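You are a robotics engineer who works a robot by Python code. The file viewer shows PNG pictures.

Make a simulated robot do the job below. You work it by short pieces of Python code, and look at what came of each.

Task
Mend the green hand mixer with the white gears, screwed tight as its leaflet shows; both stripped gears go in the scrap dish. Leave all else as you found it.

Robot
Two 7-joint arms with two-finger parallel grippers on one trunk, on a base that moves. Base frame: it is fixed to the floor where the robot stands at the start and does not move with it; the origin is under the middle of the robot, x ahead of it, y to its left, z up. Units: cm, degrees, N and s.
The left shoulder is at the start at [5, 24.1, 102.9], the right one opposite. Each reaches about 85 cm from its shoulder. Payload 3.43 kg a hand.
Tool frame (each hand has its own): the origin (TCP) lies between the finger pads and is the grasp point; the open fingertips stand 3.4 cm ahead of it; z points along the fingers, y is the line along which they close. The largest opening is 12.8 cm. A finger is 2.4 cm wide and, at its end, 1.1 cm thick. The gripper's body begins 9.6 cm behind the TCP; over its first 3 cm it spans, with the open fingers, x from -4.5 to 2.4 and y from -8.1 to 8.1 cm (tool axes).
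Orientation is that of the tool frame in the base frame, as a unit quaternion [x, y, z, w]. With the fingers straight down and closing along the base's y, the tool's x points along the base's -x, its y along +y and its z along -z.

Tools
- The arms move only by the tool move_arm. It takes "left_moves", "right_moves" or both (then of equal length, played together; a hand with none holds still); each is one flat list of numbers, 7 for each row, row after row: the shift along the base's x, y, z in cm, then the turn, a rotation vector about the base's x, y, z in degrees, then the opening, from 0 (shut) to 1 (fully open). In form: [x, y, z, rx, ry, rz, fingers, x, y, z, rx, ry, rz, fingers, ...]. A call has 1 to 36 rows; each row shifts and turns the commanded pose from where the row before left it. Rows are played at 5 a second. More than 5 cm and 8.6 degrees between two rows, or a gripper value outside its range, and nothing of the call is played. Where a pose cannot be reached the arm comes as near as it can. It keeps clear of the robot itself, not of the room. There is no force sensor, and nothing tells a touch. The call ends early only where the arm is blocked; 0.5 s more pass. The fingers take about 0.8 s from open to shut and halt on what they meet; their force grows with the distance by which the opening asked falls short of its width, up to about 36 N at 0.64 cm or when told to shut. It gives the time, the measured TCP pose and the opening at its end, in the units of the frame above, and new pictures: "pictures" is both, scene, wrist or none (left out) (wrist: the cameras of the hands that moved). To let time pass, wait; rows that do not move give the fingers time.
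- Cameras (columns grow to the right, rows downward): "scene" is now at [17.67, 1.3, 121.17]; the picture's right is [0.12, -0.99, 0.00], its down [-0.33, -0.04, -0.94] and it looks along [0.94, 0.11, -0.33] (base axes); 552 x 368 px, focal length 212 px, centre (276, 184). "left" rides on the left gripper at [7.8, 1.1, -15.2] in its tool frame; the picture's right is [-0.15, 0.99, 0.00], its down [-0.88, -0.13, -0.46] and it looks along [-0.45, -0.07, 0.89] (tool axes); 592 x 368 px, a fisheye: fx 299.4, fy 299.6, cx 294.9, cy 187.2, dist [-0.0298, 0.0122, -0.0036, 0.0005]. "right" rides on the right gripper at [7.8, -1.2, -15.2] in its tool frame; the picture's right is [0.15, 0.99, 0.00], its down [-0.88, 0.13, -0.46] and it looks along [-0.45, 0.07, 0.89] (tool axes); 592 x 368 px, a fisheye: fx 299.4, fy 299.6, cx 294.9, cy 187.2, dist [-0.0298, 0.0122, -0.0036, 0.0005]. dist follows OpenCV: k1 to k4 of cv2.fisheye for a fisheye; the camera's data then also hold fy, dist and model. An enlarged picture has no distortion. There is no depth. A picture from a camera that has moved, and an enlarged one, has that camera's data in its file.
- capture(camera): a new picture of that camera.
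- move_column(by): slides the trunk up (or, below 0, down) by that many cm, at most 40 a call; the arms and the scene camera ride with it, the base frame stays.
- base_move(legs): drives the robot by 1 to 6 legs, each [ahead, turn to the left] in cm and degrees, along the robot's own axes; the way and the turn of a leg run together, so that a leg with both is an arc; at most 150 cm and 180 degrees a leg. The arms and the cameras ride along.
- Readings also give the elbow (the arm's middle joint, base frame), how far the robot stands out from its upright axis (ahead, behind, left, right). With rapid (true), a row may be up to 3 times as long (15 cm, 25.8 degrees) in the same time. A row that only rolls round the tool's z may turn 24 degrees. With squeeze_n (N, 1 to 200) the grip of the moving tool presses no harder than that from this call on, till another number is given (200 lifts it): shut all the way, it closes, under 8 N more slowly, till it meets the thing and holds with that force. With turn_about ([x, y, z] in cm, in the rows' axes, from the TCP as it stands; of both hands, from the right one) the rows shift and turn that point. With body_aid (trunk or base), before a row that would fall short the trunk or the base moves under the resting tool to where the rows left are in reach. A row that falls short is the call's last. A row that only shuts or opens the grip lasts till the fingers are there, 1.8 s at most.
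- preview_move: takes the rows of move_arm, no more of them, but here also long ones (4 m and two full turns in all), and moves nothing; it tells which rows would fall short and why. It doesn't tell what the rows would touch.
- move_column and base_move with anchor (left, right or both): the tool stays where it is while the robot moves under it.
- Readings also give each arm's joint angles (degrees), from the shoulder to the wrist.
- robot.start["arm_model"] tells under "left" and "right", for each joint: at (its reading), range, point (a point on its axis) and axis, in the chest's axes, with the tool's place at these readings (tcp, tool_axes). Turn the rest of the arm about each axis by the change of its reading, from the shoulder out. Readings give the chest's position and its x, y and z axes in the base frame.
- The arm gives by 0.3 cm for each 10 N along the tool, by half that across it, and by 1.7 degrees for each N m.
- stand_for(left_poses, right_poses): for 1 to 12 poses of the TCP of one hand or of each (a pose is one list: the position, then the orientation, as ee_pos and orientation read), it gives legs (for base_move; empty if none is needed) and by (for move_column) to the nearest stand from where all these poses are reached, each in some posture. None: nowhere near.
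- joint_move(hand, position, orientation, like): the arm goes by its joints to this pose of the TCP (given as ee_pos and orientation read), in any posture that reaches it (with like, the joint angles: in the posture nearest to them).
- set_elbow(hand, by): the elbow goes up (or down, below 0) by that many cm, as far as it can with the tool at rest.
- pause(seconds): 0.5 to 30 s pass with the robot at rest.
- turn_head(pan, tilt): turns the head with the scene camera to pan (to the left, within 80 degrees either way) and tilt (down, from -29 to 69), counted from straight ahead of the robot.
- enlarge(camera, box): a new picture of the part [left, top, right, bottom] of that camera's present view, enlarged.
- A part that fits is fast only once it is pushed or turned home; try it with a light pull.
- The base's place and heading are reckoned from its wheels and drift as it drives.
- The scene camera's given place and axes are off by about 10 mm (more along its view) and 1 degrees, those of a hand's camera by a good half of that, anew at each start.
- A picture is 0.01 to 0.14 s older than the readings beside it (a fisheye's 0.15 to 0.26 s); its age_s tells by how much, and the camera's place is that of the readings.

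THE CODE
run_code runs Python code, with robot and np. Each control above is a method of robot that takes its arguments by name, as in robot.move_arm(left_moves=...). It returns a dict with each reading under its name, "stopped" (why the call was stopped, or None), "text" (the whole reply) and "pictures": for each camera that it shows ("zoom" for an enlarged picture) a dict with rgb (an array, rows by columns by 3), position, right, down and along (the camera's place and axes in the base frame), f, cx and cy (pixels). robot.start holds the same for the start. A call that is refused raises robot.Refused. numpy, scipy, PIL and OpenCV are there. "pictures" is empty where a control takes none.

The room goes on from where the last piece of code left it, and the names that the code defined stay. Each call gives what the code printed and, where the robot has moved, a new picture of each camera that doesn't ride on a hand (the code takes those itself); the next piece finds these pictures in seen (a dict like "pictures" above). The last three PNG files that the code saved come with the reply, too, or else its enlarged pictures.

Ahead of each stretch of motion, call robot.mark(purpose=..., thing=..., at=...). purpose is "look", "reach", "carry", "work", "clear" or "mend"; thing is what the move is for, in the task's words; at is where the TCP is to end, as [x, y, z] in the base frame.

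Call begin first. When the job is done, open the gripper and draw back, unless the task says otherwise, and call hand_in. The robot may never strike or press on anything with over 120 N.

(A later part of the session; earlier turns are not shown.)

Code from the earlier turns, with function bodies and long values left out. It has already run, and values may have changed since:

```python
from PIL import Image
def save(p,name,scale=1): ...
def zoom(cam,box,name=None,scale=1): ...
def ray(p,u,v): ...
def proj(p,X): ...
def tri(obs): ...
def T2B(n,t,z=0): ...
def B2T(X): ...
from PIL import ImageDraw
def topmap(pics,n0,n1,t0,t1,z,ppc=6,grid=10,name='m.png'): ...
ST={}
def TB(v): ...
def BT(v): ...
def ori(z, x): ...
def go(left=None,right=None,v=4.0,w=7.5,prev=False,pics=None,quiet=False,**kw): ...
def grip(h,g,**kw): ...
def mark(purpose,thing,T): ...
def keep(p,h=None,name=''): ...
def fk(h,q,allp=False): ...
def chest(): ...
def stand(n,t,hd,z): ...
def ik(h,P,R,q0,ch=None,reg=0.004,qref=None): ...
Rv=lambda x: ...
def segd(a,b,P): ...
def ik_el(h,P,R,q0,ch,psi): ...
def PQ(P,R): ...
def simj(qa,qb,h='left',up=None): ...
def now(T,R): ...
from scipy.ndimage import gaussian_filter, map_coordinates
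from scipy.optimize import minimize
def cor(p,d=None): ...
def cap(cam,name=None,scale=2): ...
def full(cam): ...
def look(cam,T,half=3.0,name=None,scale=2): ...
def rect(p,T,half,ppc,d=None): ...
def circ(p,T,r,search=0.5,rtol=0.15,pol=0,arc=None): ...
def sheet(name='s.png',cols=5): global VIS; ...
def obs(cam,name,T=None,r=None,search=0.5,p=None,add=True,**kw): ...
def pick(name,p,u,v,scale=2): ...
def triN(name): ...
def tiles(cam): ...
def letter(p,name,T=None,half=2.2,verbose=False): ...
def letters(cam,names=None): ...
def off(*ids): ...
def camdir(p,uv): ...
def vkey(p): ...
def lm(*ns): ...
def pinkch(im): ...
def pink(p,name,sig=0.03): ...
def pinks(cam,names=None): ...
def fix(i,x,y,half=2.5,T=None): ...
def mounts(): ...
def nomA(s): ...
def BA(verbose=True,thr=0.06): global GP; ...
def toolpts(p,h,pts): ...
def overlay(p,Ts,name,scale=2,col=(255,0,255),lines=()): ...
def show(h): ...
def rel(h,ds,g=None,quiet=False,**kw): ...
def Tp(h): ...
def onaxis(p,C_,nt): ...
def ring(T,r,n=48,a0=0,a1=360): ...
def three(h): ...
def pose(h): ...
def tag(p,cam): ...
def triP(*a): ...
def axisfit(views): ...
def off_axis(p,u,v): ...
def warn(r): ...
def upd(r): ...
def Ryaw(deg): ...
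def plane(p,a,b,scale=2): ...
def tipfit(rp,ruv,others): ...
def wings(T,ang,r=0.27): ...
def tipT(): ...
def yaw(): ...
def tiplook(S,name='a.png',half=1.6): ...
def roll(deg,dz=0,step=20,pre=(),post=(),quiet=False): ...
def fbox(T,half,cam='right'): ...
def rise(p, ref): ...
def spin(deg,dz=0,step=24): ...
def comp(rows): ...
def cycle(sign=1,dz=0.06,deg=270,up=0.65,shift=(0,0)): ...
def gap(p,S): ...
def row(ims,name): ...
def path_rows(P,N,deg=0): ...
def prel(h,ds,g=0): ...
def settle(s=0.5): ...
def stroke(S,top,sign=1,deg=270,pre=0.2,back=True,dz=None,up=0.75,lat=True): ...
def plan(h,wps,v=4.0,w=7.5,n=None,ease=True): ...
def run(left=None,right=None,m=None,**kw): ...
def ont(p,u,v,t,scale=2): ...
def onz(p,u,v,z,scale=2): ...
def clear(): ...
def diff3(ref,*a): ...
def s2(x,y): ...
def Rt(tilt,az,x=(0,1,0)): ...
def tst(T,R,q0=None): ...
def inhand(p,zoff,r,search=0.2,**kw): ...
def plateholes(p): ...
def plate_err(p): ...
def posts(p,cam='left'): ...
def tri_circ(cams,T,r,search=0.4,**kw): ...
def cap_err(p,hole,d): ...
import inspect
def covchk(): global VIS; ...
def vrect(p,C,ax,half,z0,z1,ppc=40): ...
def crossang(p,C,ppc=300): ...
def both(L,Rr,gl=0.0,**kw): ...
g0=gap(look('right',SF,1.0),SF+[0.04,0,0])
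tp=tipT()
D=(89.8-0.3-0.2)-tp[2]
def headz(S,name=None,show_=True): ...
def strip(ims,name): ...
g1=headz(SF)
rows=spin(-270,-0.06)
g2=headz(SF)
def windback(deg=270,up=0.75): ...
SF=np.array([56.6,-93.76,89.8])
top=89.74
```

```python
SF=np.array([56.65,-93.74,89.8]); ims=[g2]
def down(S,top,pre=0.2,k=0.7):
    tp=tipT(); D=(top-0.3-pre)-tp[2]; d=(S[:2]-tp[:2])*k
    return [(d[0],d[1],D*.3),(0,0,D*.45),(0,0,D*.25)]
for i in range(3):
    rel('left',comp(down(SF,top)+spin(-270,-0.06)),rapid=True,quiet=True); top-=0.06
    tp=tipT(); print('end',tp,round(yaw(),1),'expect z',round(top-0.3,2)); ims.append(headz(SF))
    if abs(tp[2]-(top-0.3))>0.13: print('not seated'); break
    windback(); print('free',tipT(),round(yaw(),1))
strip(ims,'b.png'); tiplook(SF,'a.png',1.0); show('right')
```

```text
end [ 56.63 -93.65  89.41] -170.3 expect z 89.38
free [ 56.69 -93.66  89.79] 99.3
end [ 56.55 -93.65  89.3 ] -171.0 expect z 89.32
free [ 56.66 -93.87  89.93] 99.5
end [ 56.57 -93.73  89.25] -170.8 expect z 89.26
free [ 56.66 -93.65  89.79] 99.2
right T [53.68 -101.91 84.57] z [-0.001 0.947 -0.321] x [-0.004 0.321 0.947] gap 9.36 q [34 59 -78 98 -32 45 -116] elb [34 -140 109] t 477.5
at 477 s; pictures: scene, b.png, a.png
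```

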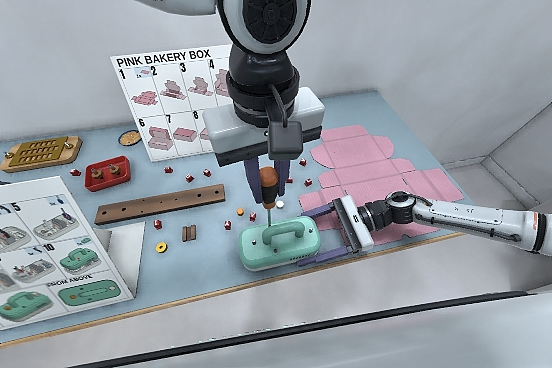

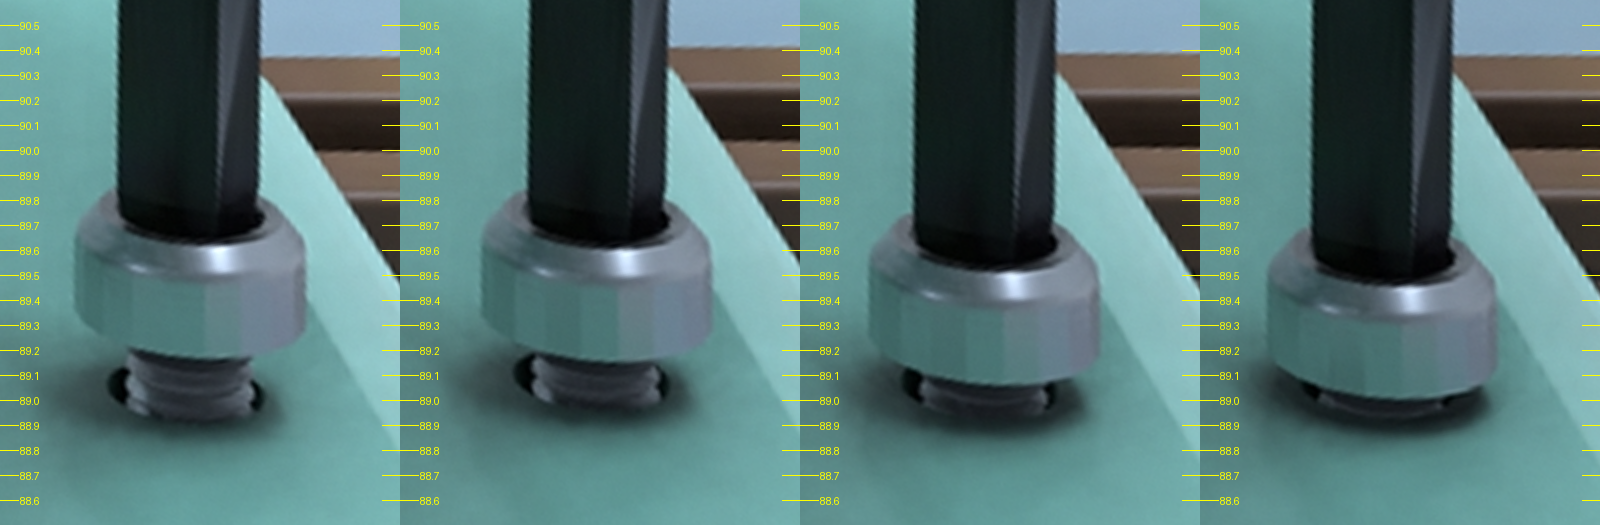

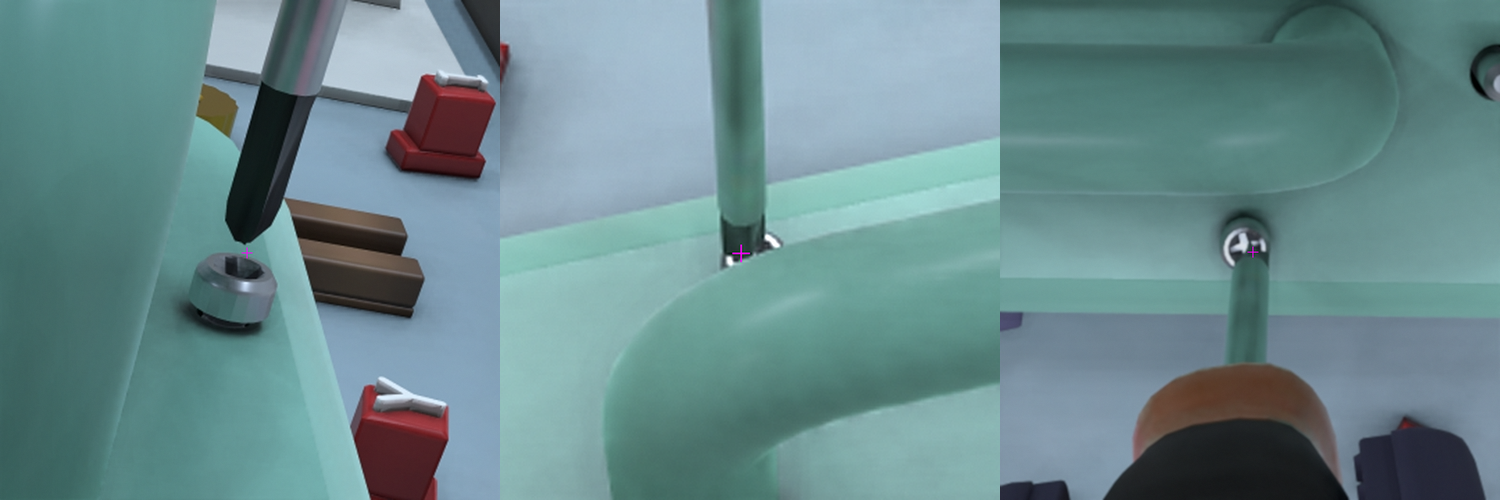

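```python
SF=np.array([56.62,-93.76,89.8]); ims=[ims[-1]]
rel('left',comp(down(SF,top)+spin(-270,-0.06)),rapid=True,quiet=True); top-=0.06
tp=tipT(); print('end',tp,round(yaw(),1),'expect z',round(top-0.3,2)); ims.append(headz(SF))
L=comp([(0,0,0.45),(0,0,0.3)]+spin(270)+[(0,0,0)])
Rr=[(0,0,0,0,0,0,0.73)]*3+[(0,0,0,0,0,0,0.70)]*3+[(0,0,0,0,0,0,0.66)]*(len(L)-6)
both(L,Rr,rapid=True); print('free',tipT(),round(yaw(),1)); show('right')
ims.append(headz(SF)); strip(ims,'b.png'); tiplook(SF,'a.png',1.0); look('right',(53.64,-104,87),6,'c.png',2)
VIS=[]; obs('scene','hole',(53.72,-89.63,89.0),0.455,0.3,add=False,arc=(20,160));obs('right','hole',(53.7,-102.7,89.0),0.455,0.4,add=False,arc=(-80,80))
```

```text
end [ 56.55 -93.65  89.28] -170.4 expect z 89.2
free [ 56.58 -93.72  89.74] 99.4
right T [53.73 -101.92 84.58] z [-0.002 0.947 -0.322] x [-0.002 0.322 0.947] gap 9.14 q [34 59 -78 98 -32 45 -116] elb [34 -139 108] t 484.3
181 scene hole [ 53.75 -89.55  89.  ] r 0.468 s 5.4
181 right hole [  53.78 -102.55   89.  ] r 0.467 s 7.34
at 484 s; pictures: scene, b.png, a.png, c.png
```

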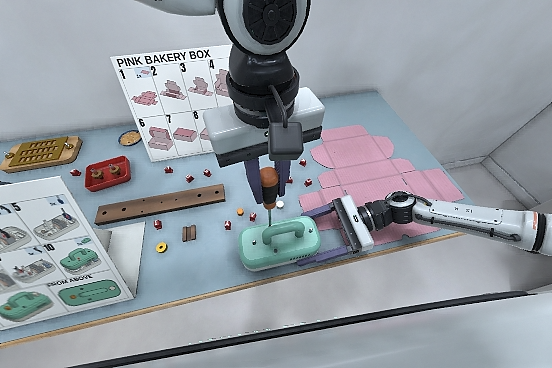

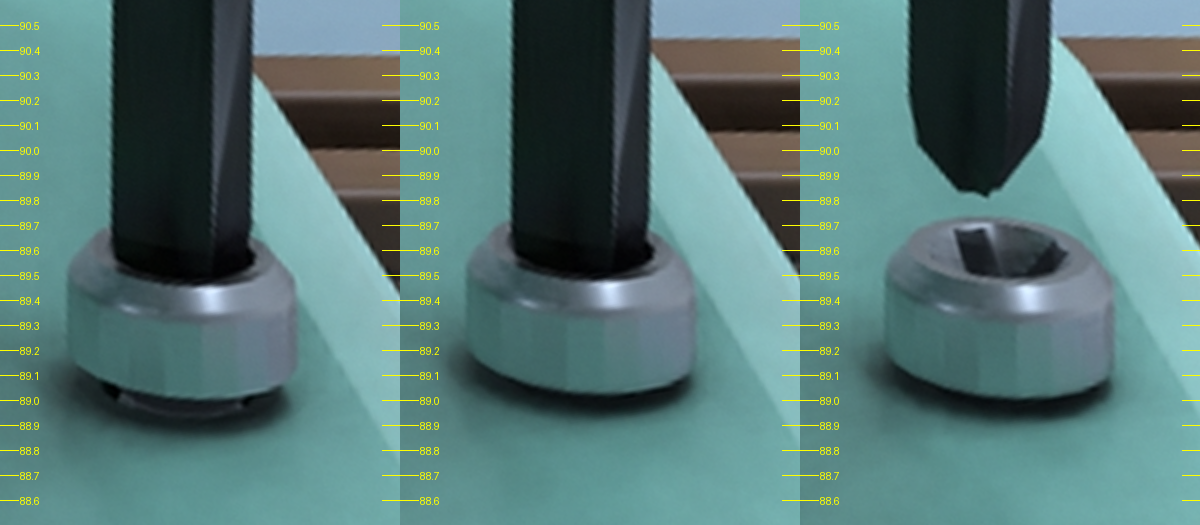

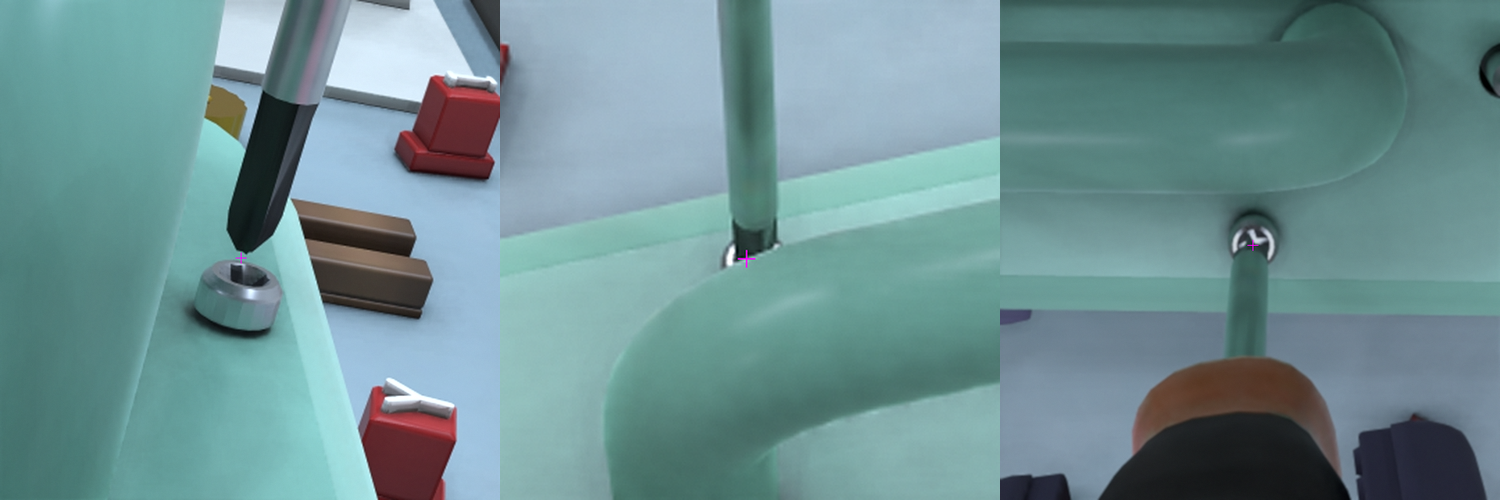

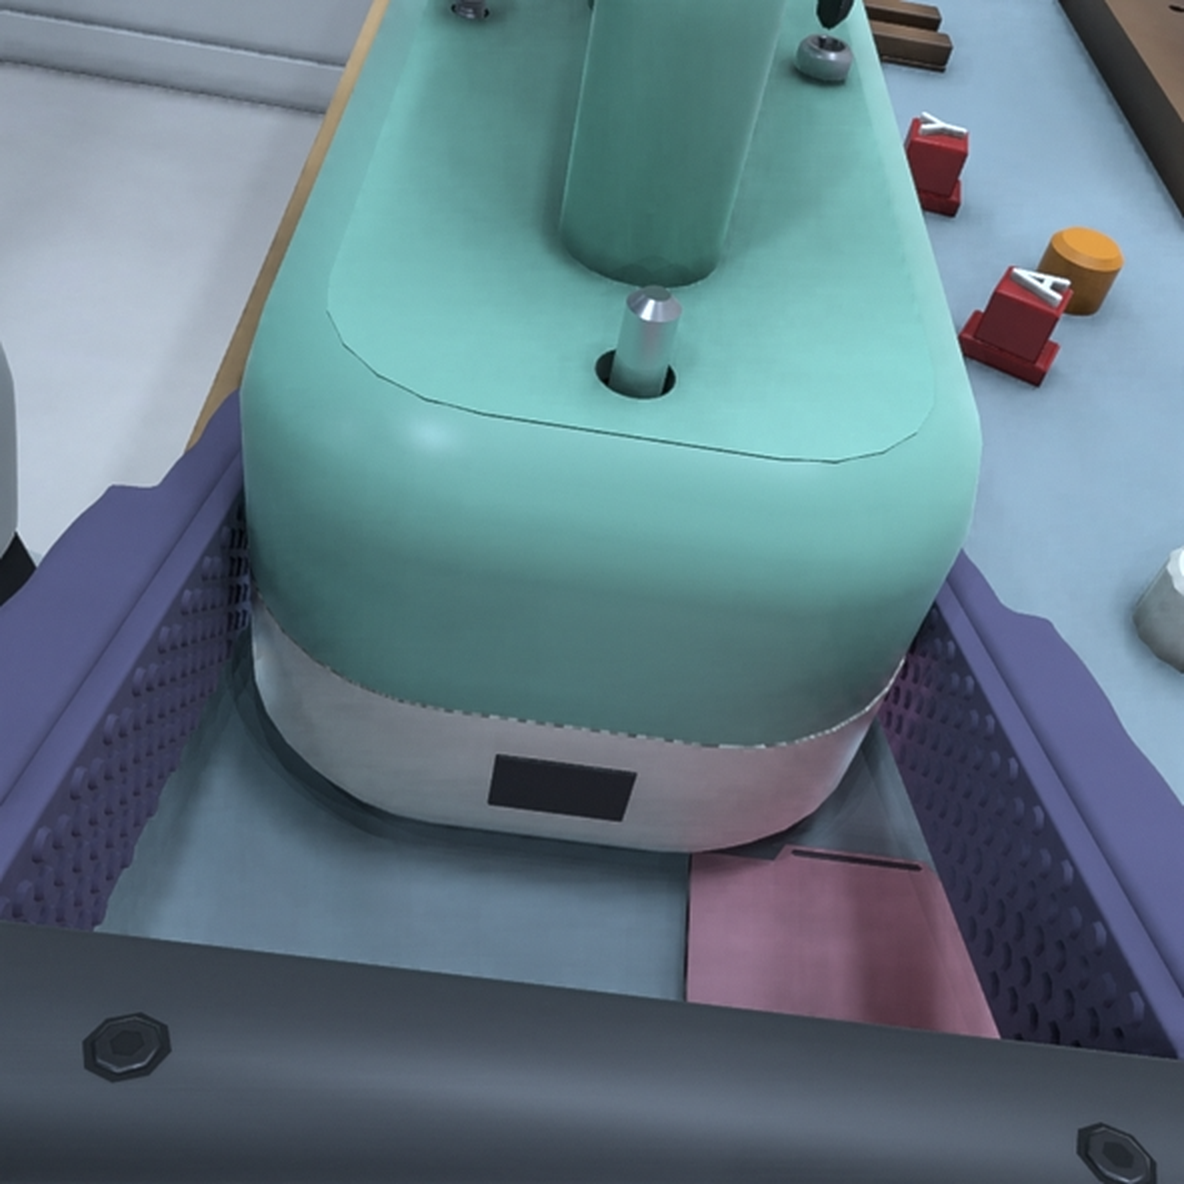

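```python
def hview():
    p_,R_=pose('left'); return look('left',BT(p_+R_.apply([0,0,-1.5])),3.0)
H0=hview(); LOG=[]
def probe(S,ycmd):
    settle(); tp=tipT(); y=yaw(); lag=(y-ycmd+180)%360-180
    im=headz(S); h=Image.fromarray(hview()['rgb']).resize((400,400)); o=Image.new('RGB',(400,925)); o.paste(im,(0,0)); o.paste(h,(0,525)); ImageDraw.Draw(o).text((60,5),f'{ycmd:.0f}',fill='yellow'); LOG.append(o)
    print('cmd',round(ycmd,1),'lag',round(lag,2),'tip',tp,'gap',ST['left_finger_gap'],'right',Tp('right'),ST['right_finger_gap'])
ycmd=99.3
rel('left',comp(down(SF,top)+spin(-180,-0.04)),rapid=True,quiet=True); top-=0.04; ycmd-=180; probe(SF,ycmd)
strip(LOG,'a.png')
```

```text
cmd -80.7 lag 0.24 tip [ 56.57 -93.77  89.28] gap 2.89 right [  53.72 -101.92   84.63] 9.14
at 487 s; pictures: scene, a.png
```

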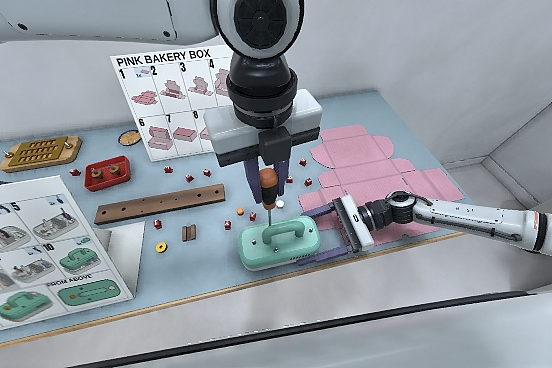

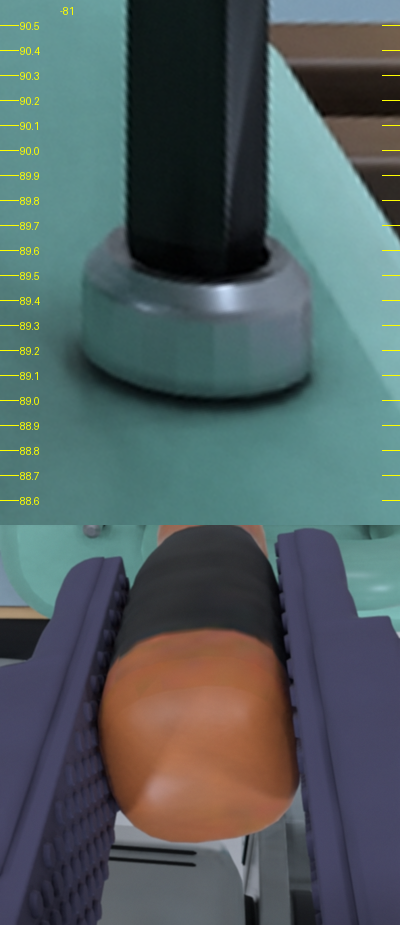

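```python
rel('left',comp(spin(-90,-0.02,step=20)),rapid=True,quiet=True); top-=0.02; ycmd-=90; probe(SF,ycmd)
strip(LOG,'a.png')
```

```text
cmd -170.7 lag -0.07 tip [ 56.64 -93.69  89.19] gap 2.89 right [  53.73 -101.93   84.61] 9.14
at 489 s; pictures: scene, a.png
```

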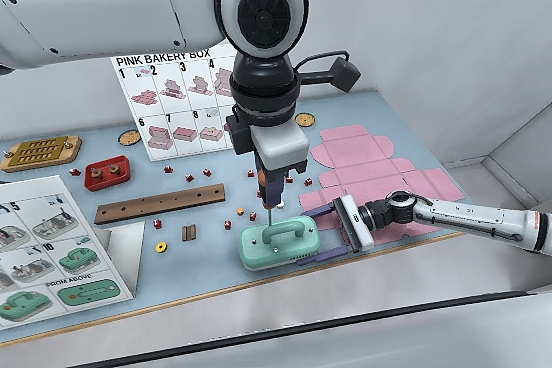

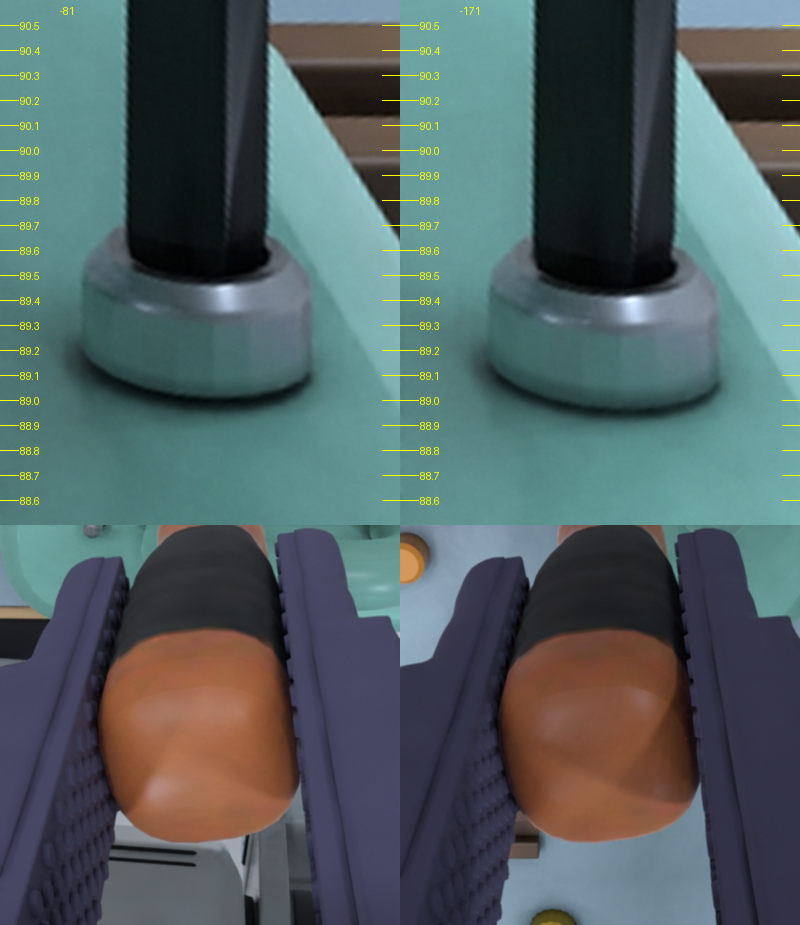

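```python
windback(); ycmd+=270; print('free',tipT(),round(yaw(),1)); LOG=[LOG[-1]]
top=89.48
rel('left',comp(down(SF,top,pre=0.3)+spin(-70,-0.015,step=18)),rapid=True,quiet=True); ycmd-=70; probe(SF,ycmd)
strip(LOG,'a.png')
```

```text
free [ 56.65 -93.71  89.68] 99.1
cmd 29.3 lag -0.01 tip [ 56.7  -93.78  89.14] gap 2.89 right [  53.69 -101.89   84.6 ] 9.14
at 495 s; pictures: scene, a.png
```

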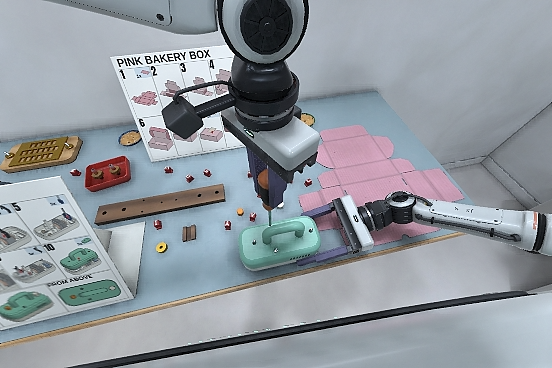

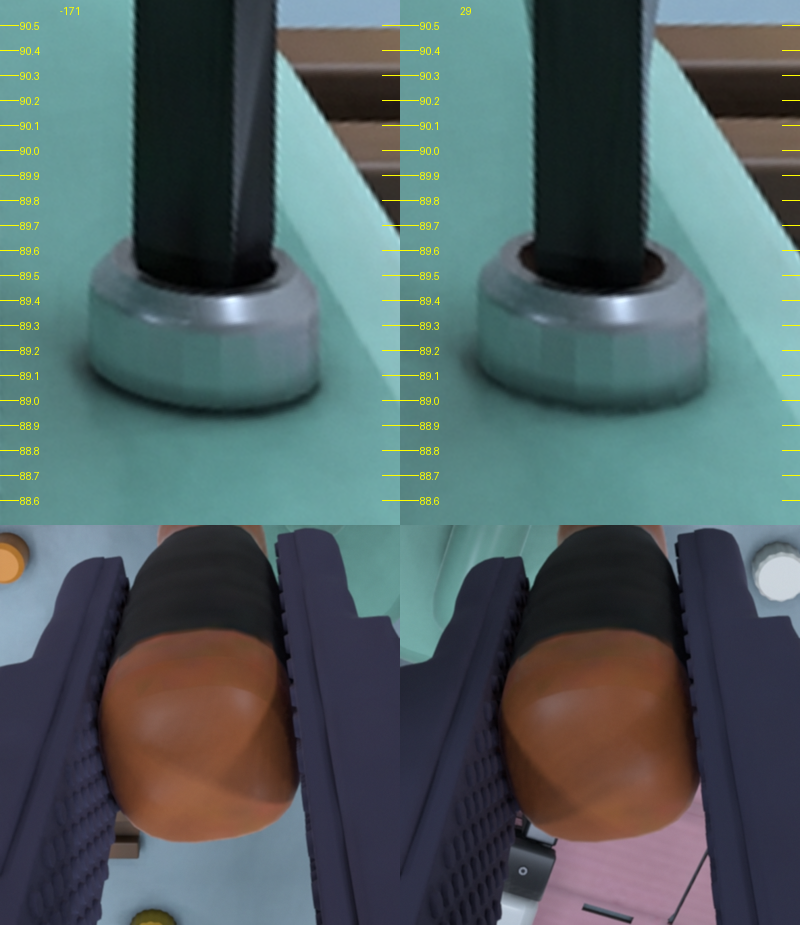

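```python
LOG=[LOG[-1]]
def step(S,deg):
    global ycmd
    rel('left',comp([(0,0,0,0,0,-deg/3)]*3),rapid=True,quiet=True); ycmd-=deg; probe(S,ycmd)
step(SF,30); strip(LOG,'a.png')
```

```text
cmd -0.7 lag 0.15 tip [ 56.73 -93.89  89.15] gap 2.89 right [  53.71 -101.93   84.59] 9.14
at 497 s; pictures: scene, a.png
```

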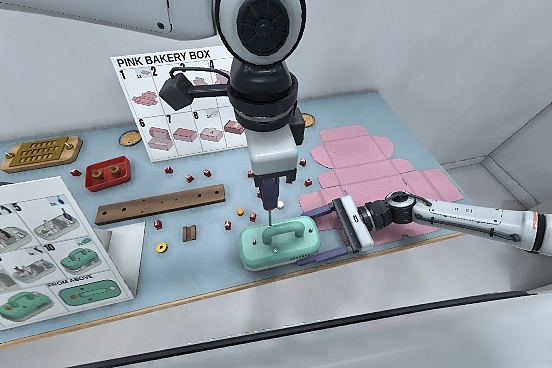

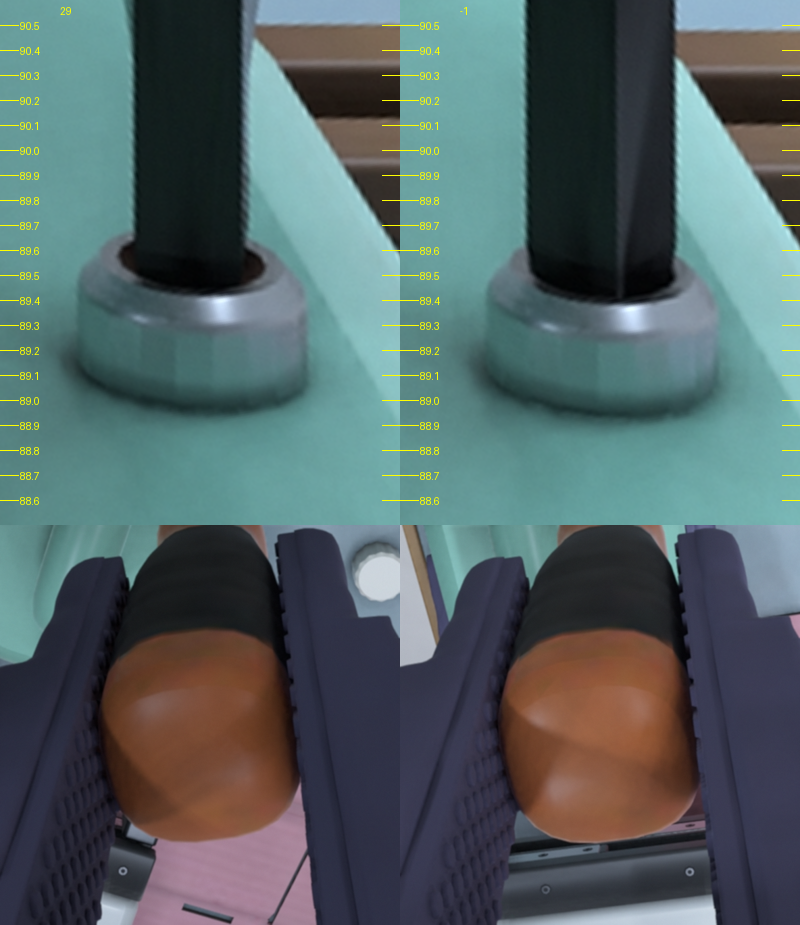

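```python
step(SF,30); strip(LOG,'a.png')
```

```text
cmd -30.7 lag -0.03 tip [ 56.65 -93.87  89.11] gap 2.89 right [  53.71 -101.91   84.6 ] 9.14
at 498 s; pictures: scene, a.png
```

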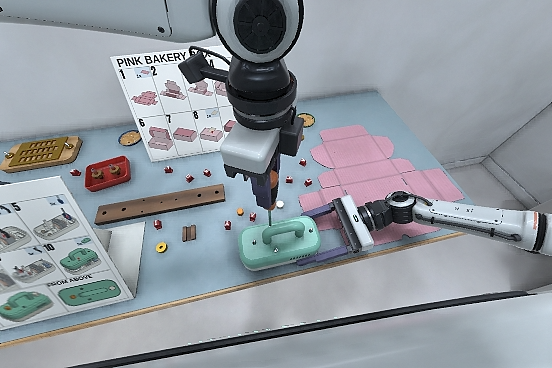

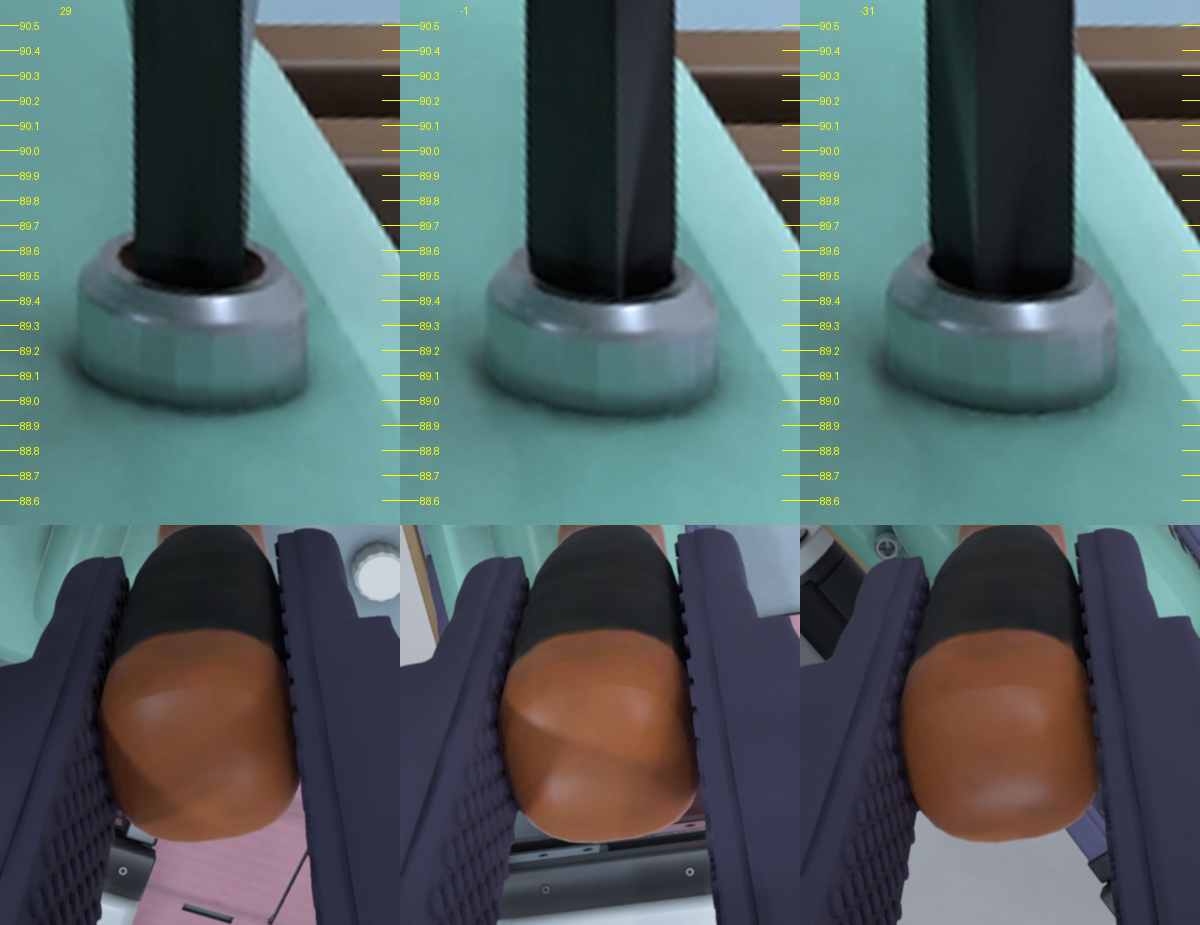

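```python
LOG=LOG[-2:]; step(SF,27); strip(LOG,'a.png'); print(ST['left_joint angles'])
```

```text
cmd -57.7 lag -0.09 tip [ 56.61 -93.89  89.15] gap 2.89 right [  53.69 -101.97   84.56] 9.14
[111.2, 9.7, -96.9, 104.4, 109.5, -82.2, -51.8]
at 500 s; pictures: scene, a.png
```

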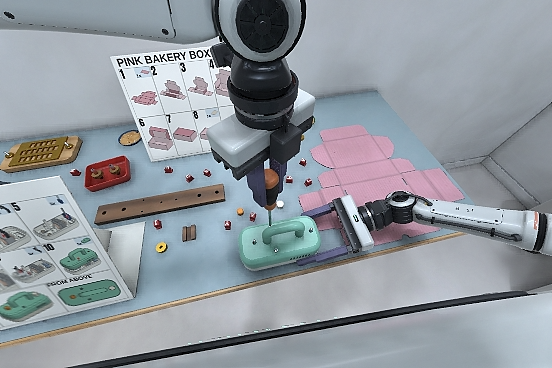

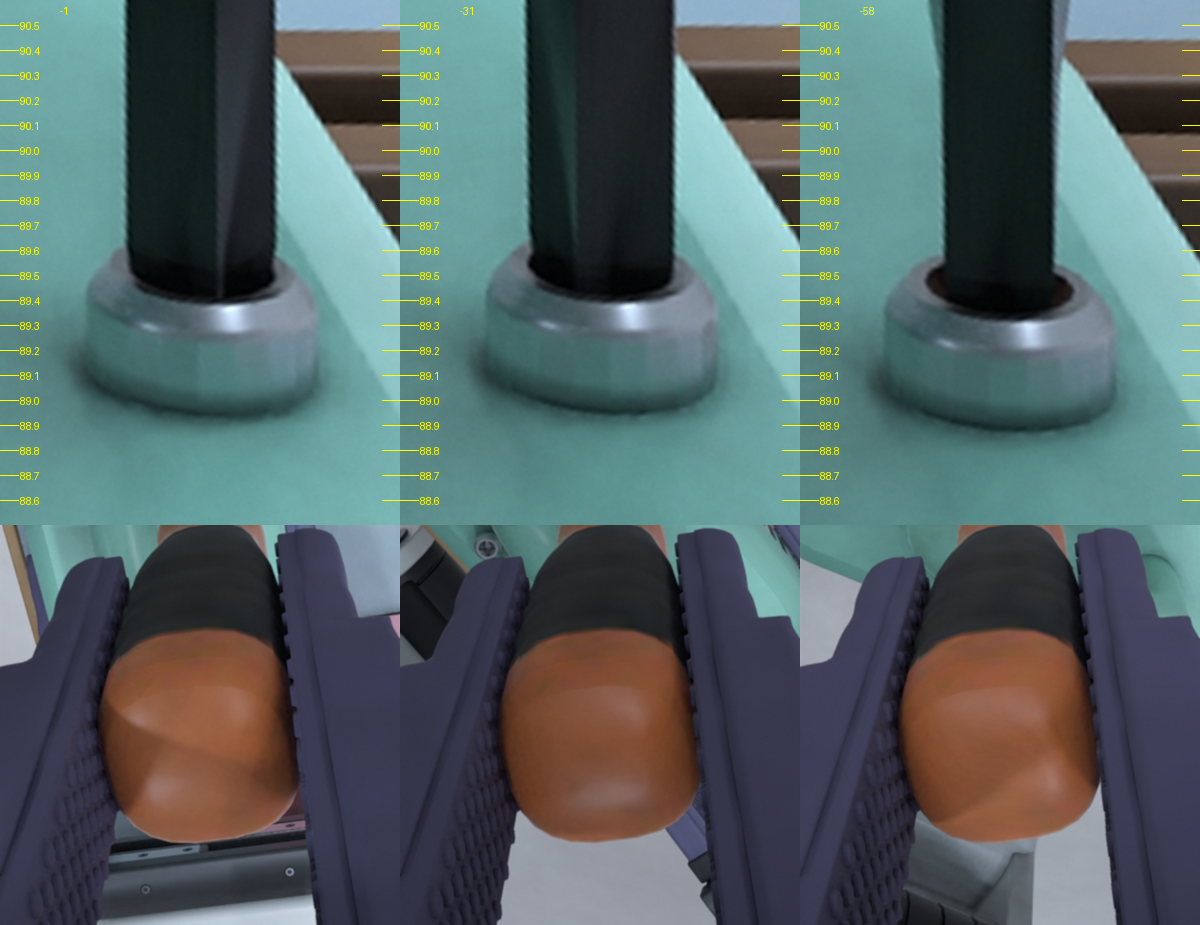

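```python
LOG=LOG[-2:]; step(SF,27); strip(LOG,'a.png'); print(ST['left_joint angles'])
```

```text
cmd -84.7 lag 0.1 tip [ 56.55 -93.82  89.15] gap 2.89 right [  53.67 -101.97   84.54] 9.14
[108.6, 9.8, -94.6, 103.9, 107.7, -84.7, -78.2]
at 501 s; pictures: scene, a.png
```

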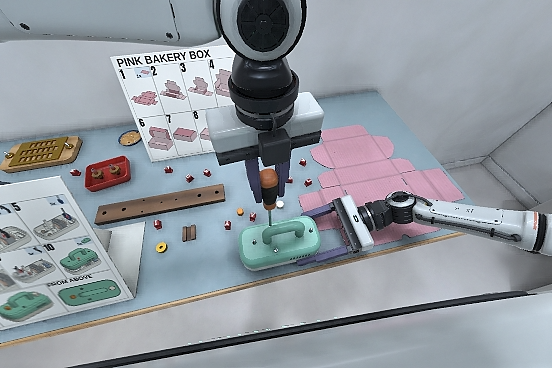

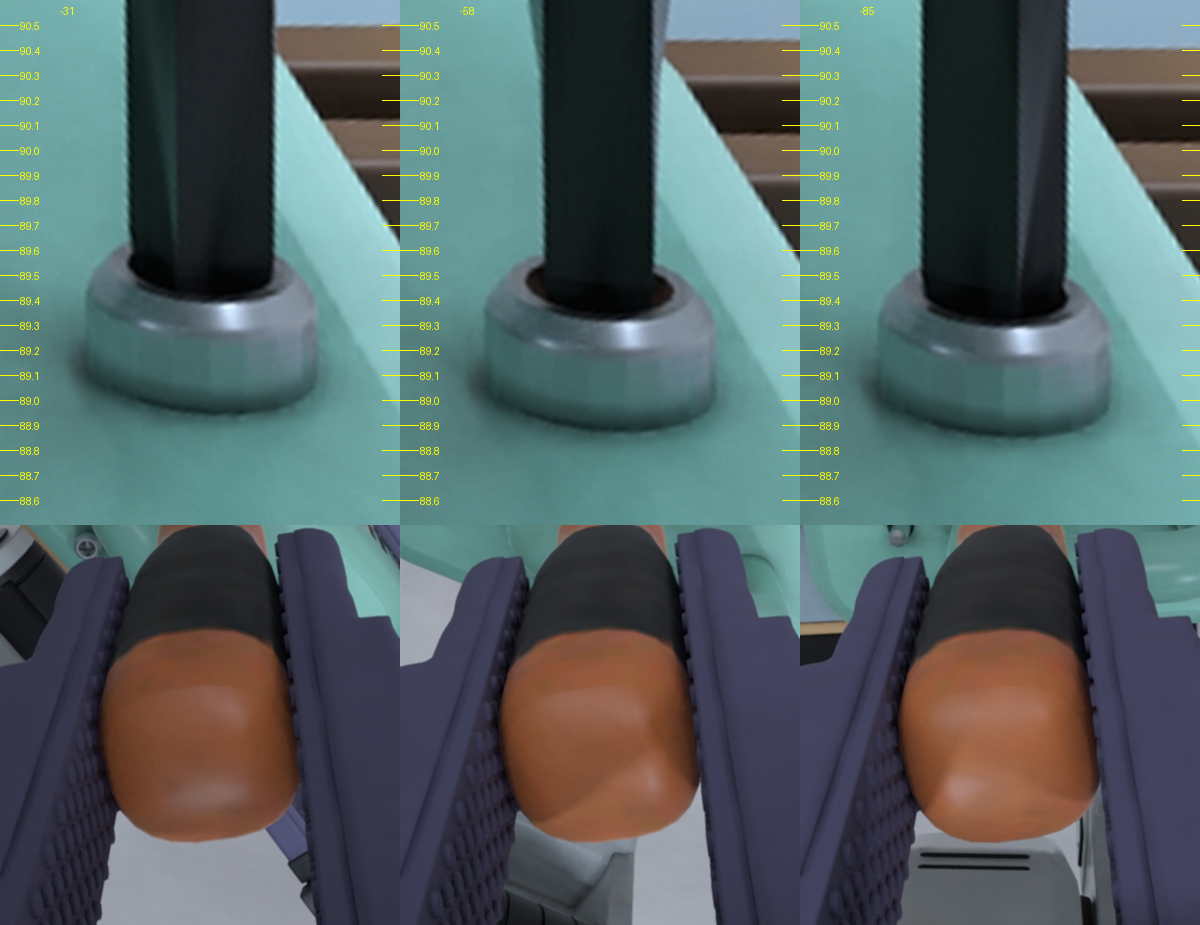

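```python
from scipy.ndimage import gaussian_filter1d
def facet(img,dbg=None):
    f=np.array(img).astype(float)[:525,:400]; g=f.mean(-1)
    # head outline: template ellipse search for the side band
    best=None
    gx=np.linalg.norm(np.stack([gaussian_filter(f[...,i],1.5,order=(0,1)) for i in range(3)],-1),axis=-1)
    gy=gaussian_filter(g,1.5,order=(1,0))
    a=np.radians(np.linspace(-70,70,57))
    def sc(x):
        xc,yc,R,e,sk=x; X=xc+R*np.sin(a); Y=yc+e*np.cos(a)+sk*np.sin(a)
        return map_coordinates(gy,[Y,X],order=1).mean()+0.5*np.mean([map_coordinates(gx,[yc+sk*s-np.arange(8,50,3),np.full(14,xc+s*R)],order=1).mean() for s in(-1,1)])
    c=max(((sc((xc,yc,116,45,8)),xc,yc) for xc in range(160,240,2) for yc in range(280,410,2)))
    o=minimize(lambda x:-sc((x[0],x[1],116,45,8)),c[1:],method='Nelder-Mead'); xc,yc=o.x
    ph=np.radians(np.arange(-50,50.1,0.5)); X=xc+116*np.sin(ph); Y=yc+45*np.cos(ph)+8*np.sin(ph)
    prof=np.mean([[map_coordinates(f[...,i],[Y-d,X],order=1) for i in range(3)] for d in range(28,62,2)],0)
    dp=np.linalg.norm(gaussian_filter1d(prof,2,axis=1,order=1),axis=0); dp=dp-gaussian_filter1d(dp,18); w=np.hanning(len(ph))
    z=(dp*w*np.exp(20j*ph)).sum()
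    return round(xc,1),round(yc,1),round(np.degrees(np.angle(z))/20%18,1),round(abs(z),1),dp
import matplotlib; 
for im in LOG: print(facet(im)[:4])
```

```text
Traceback (most recent call last):
  File "code213", line 20, in <module>
    import matplotlib;
    ^^^^^^^^^^^^^^^^^
ModuleNotFoundError: No module named 'matplotlib'
at 501 s; pictures: none, as the robot has not moved
```

```python
for im in ims+LOG: print(facet(im)[:4])
def plot(ds,name):
    im=Image.new('RGB',(1005,160*len(ds)),'white'); d=ImageDraw.Draw(im)
    for k,v in enumerate(ds):
        d.line([(i*5,160*k+100-40*x) for i,x in enumerate(v)],fill='black')
        for a_ in range(-45,50,9): d.text(((a_+50)*10,160*k+145),str(a_),fill='red')
    im.save(name)
plot([facet(im)[4] for im in LOG],'a.png')
```

```text
(np.float64(227.0), np.float64(277.2), np.float64(9.2), np.float64(25.6))
(np.float64(180.0), np.float64(371.2), np.float64(11.8), np.float64(22.2))
(np.float64(199.0), np.float64(375.6), np.float64(8.4), np.float64(28.6))
(np.float64(202.0), np.float64(369.3), np.float64(3.7), np.float64(23.6))
(np.float64(200.0), np.float64(386.4), np.float64(12.8), np.float64(19.2))
(np.float64(237.0), np.float64(284.1), np.float64(13.6), np.float64(106.8))
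at 501 s; pictures: a.png
```

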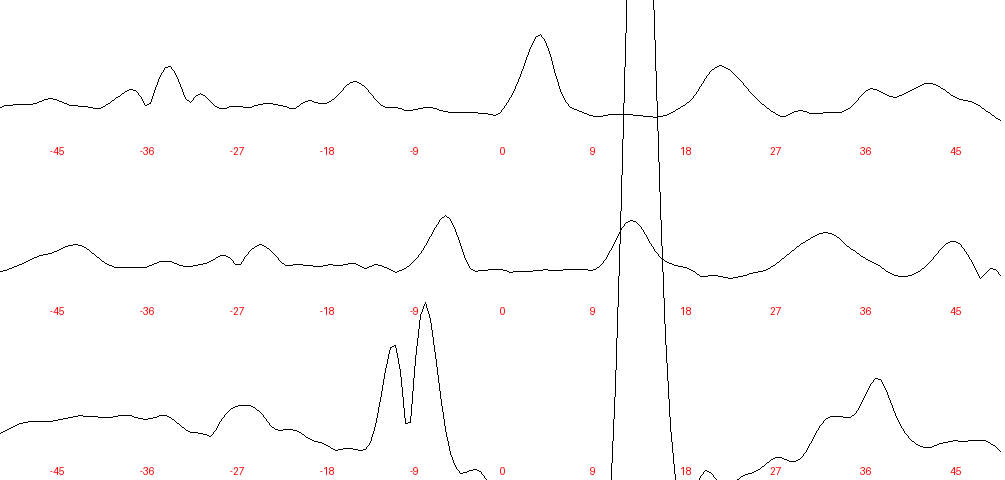

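```python
src=inspect.getsource(facet).replace("range(160,240,2)","range(176,222,2)").replace("range(280,410,2)","range(350,412,2)").replace("map_coordinates(gy,[Y,X],order=1).mean()","np.abs(map_coordinates(gy,[Y,X],order=1)).mean()*0+np.clip(map_coordinates(gy,[Y+2,X],order=1),0,2).mean()")
exec(src)
for im in LOG: print([float(x) for x in facet(im)[:4]])
plot([facet(im)[4] for im in LOG],'a.png')
pR=look('right',SF-[0,0,0.5],0.8,'b.png',2); look('left',SF-[0,0,0.3],0.8,'c.png',2)
```

```text
[201.1, 370.7, 4.2, 23.6]
[200.0, 387.9, 12.7, 18.9]
[194.0, 392.1, 4.2, 28.8]
at 501 s; pictures: a.png, b.png, c.png
```

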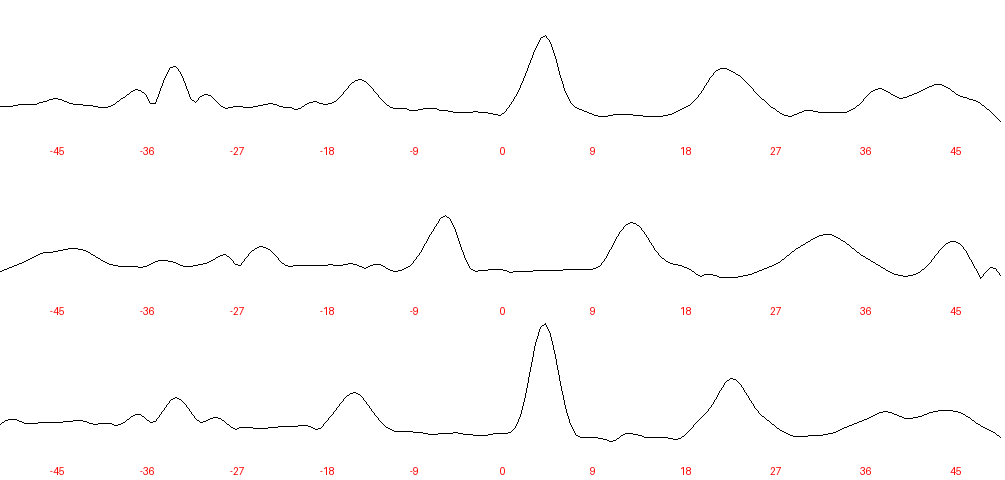

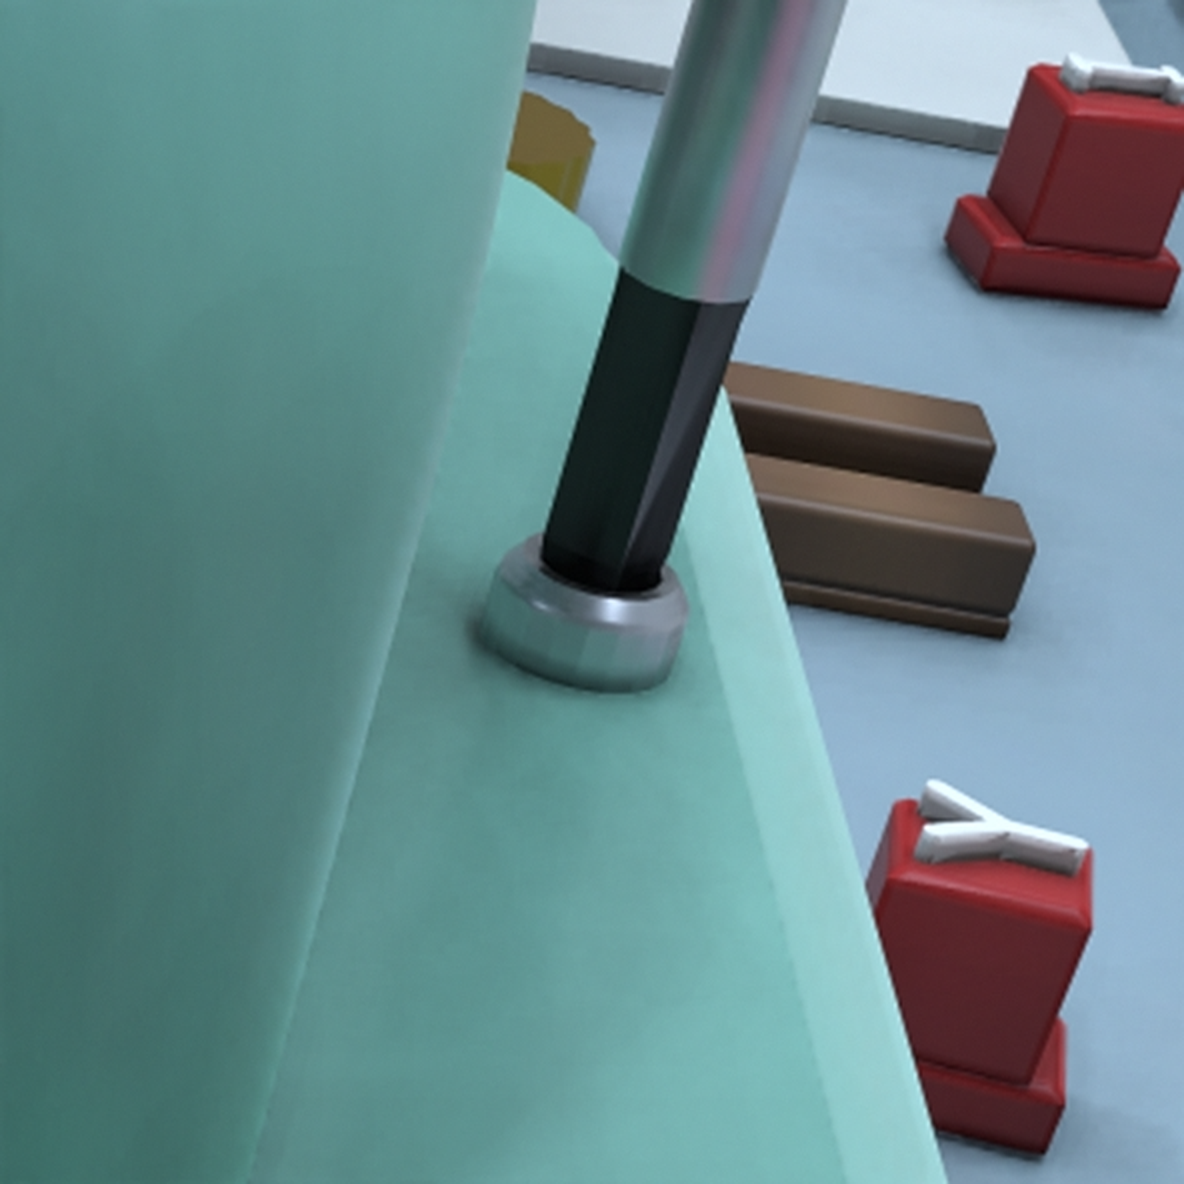

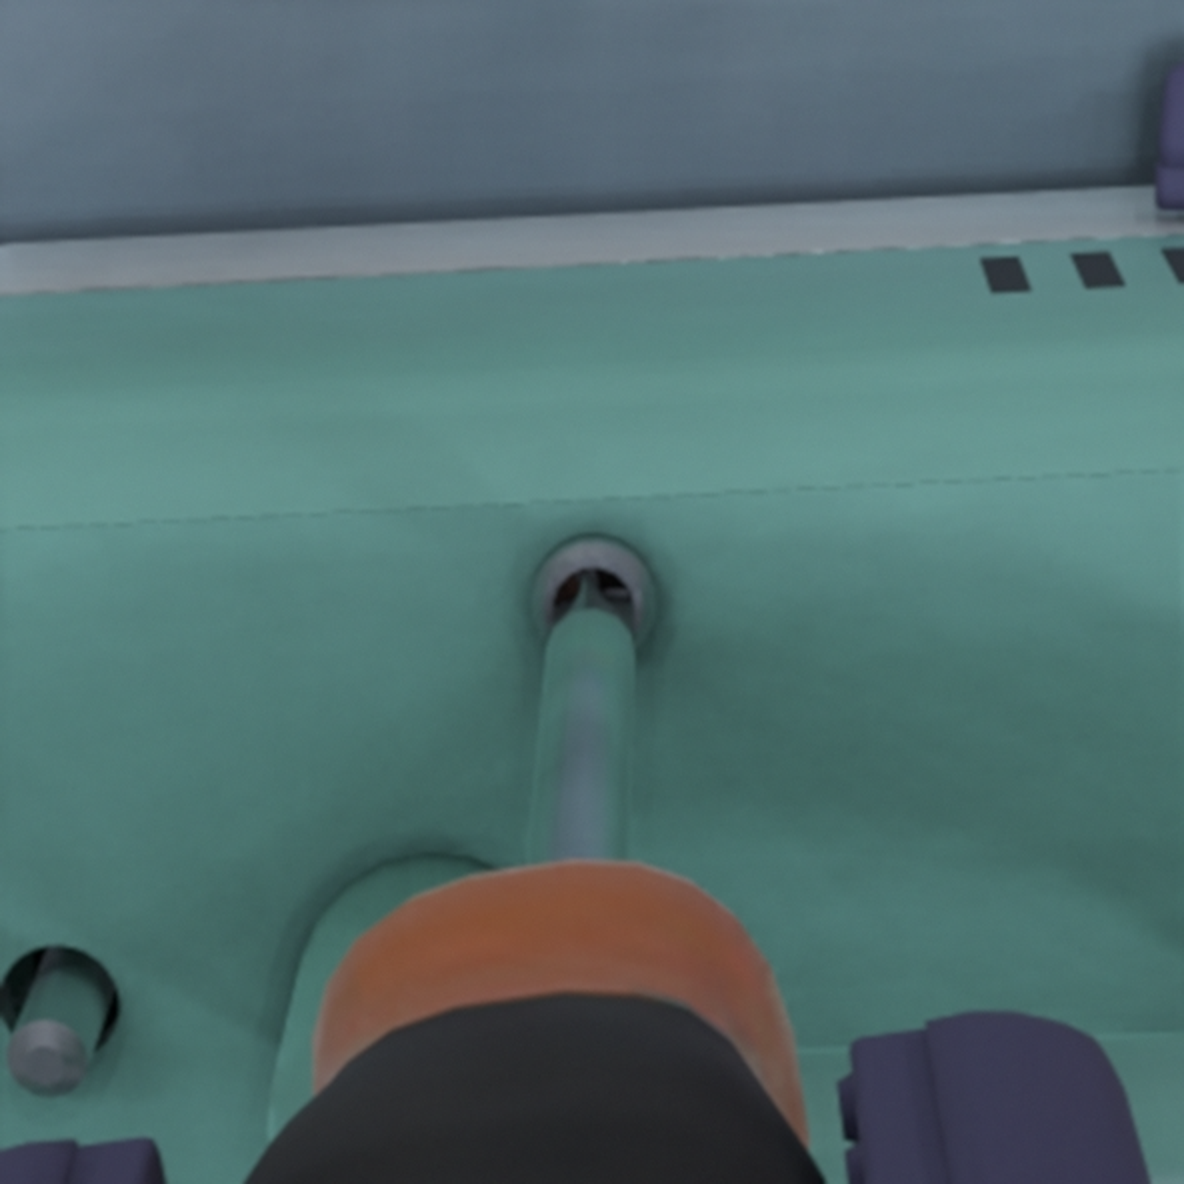

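```python
def until(S,c,deg=23,ymin=-178,zmax=89.27):
    global LOG
    LOG=LOG[-1:]
    while ycmd-deg>ymin:
        step(S,deg); xc,yc,ph,amp,_=facet(LOG[-1]); slip=(ph-(ycmd+c)+9)%18-9; lag=(yaw()-ycmd+180)%360-180
        print('   facet slip',round(slip,1),'amp',amp,xc,yc)
        if abs(slip)>2.0 or abs(lag)>0.6 or abs(ST['left_finger_gap']-2.89)>0.015 or tipT()[2]>zmax: print('resists'); break
    strip(LOG,'a.png')
until(SF,16.9)
```

```text
cmd -107.7 lag -0.09 tip [ 56.61 -93.84  89.13] gap 2.89 right [  53.74 -101.98   84.57] 9.14
   facet slip 1.5 amp 26.4 213.0 381.1
cmd -130.7 lag 0.17 tip [ 56.56 -93.83  89.12] gap 2.89 right [  53.7  -102.     84.58] 9.14
   facet slip 0.7 amp 29.4 213.0 383.9
cmd -153.7 lag 0.01 tip [ 56.63 -93.82  89.14] gap 2.89 right [  53.73 -101.96   84.59] 9.14
   facet slip 1.1 amp 26.4 219.0 375.0
cmd -176.7 lag 0.08 tip [ 56.65 -93.78  89.14] gap 2.89 right [  53.69 -101.94   84.55] 9.14
   facet slip 1.6 amp 23.0 212.0 383.3
at 507 s; pictures: scene, a.png
```

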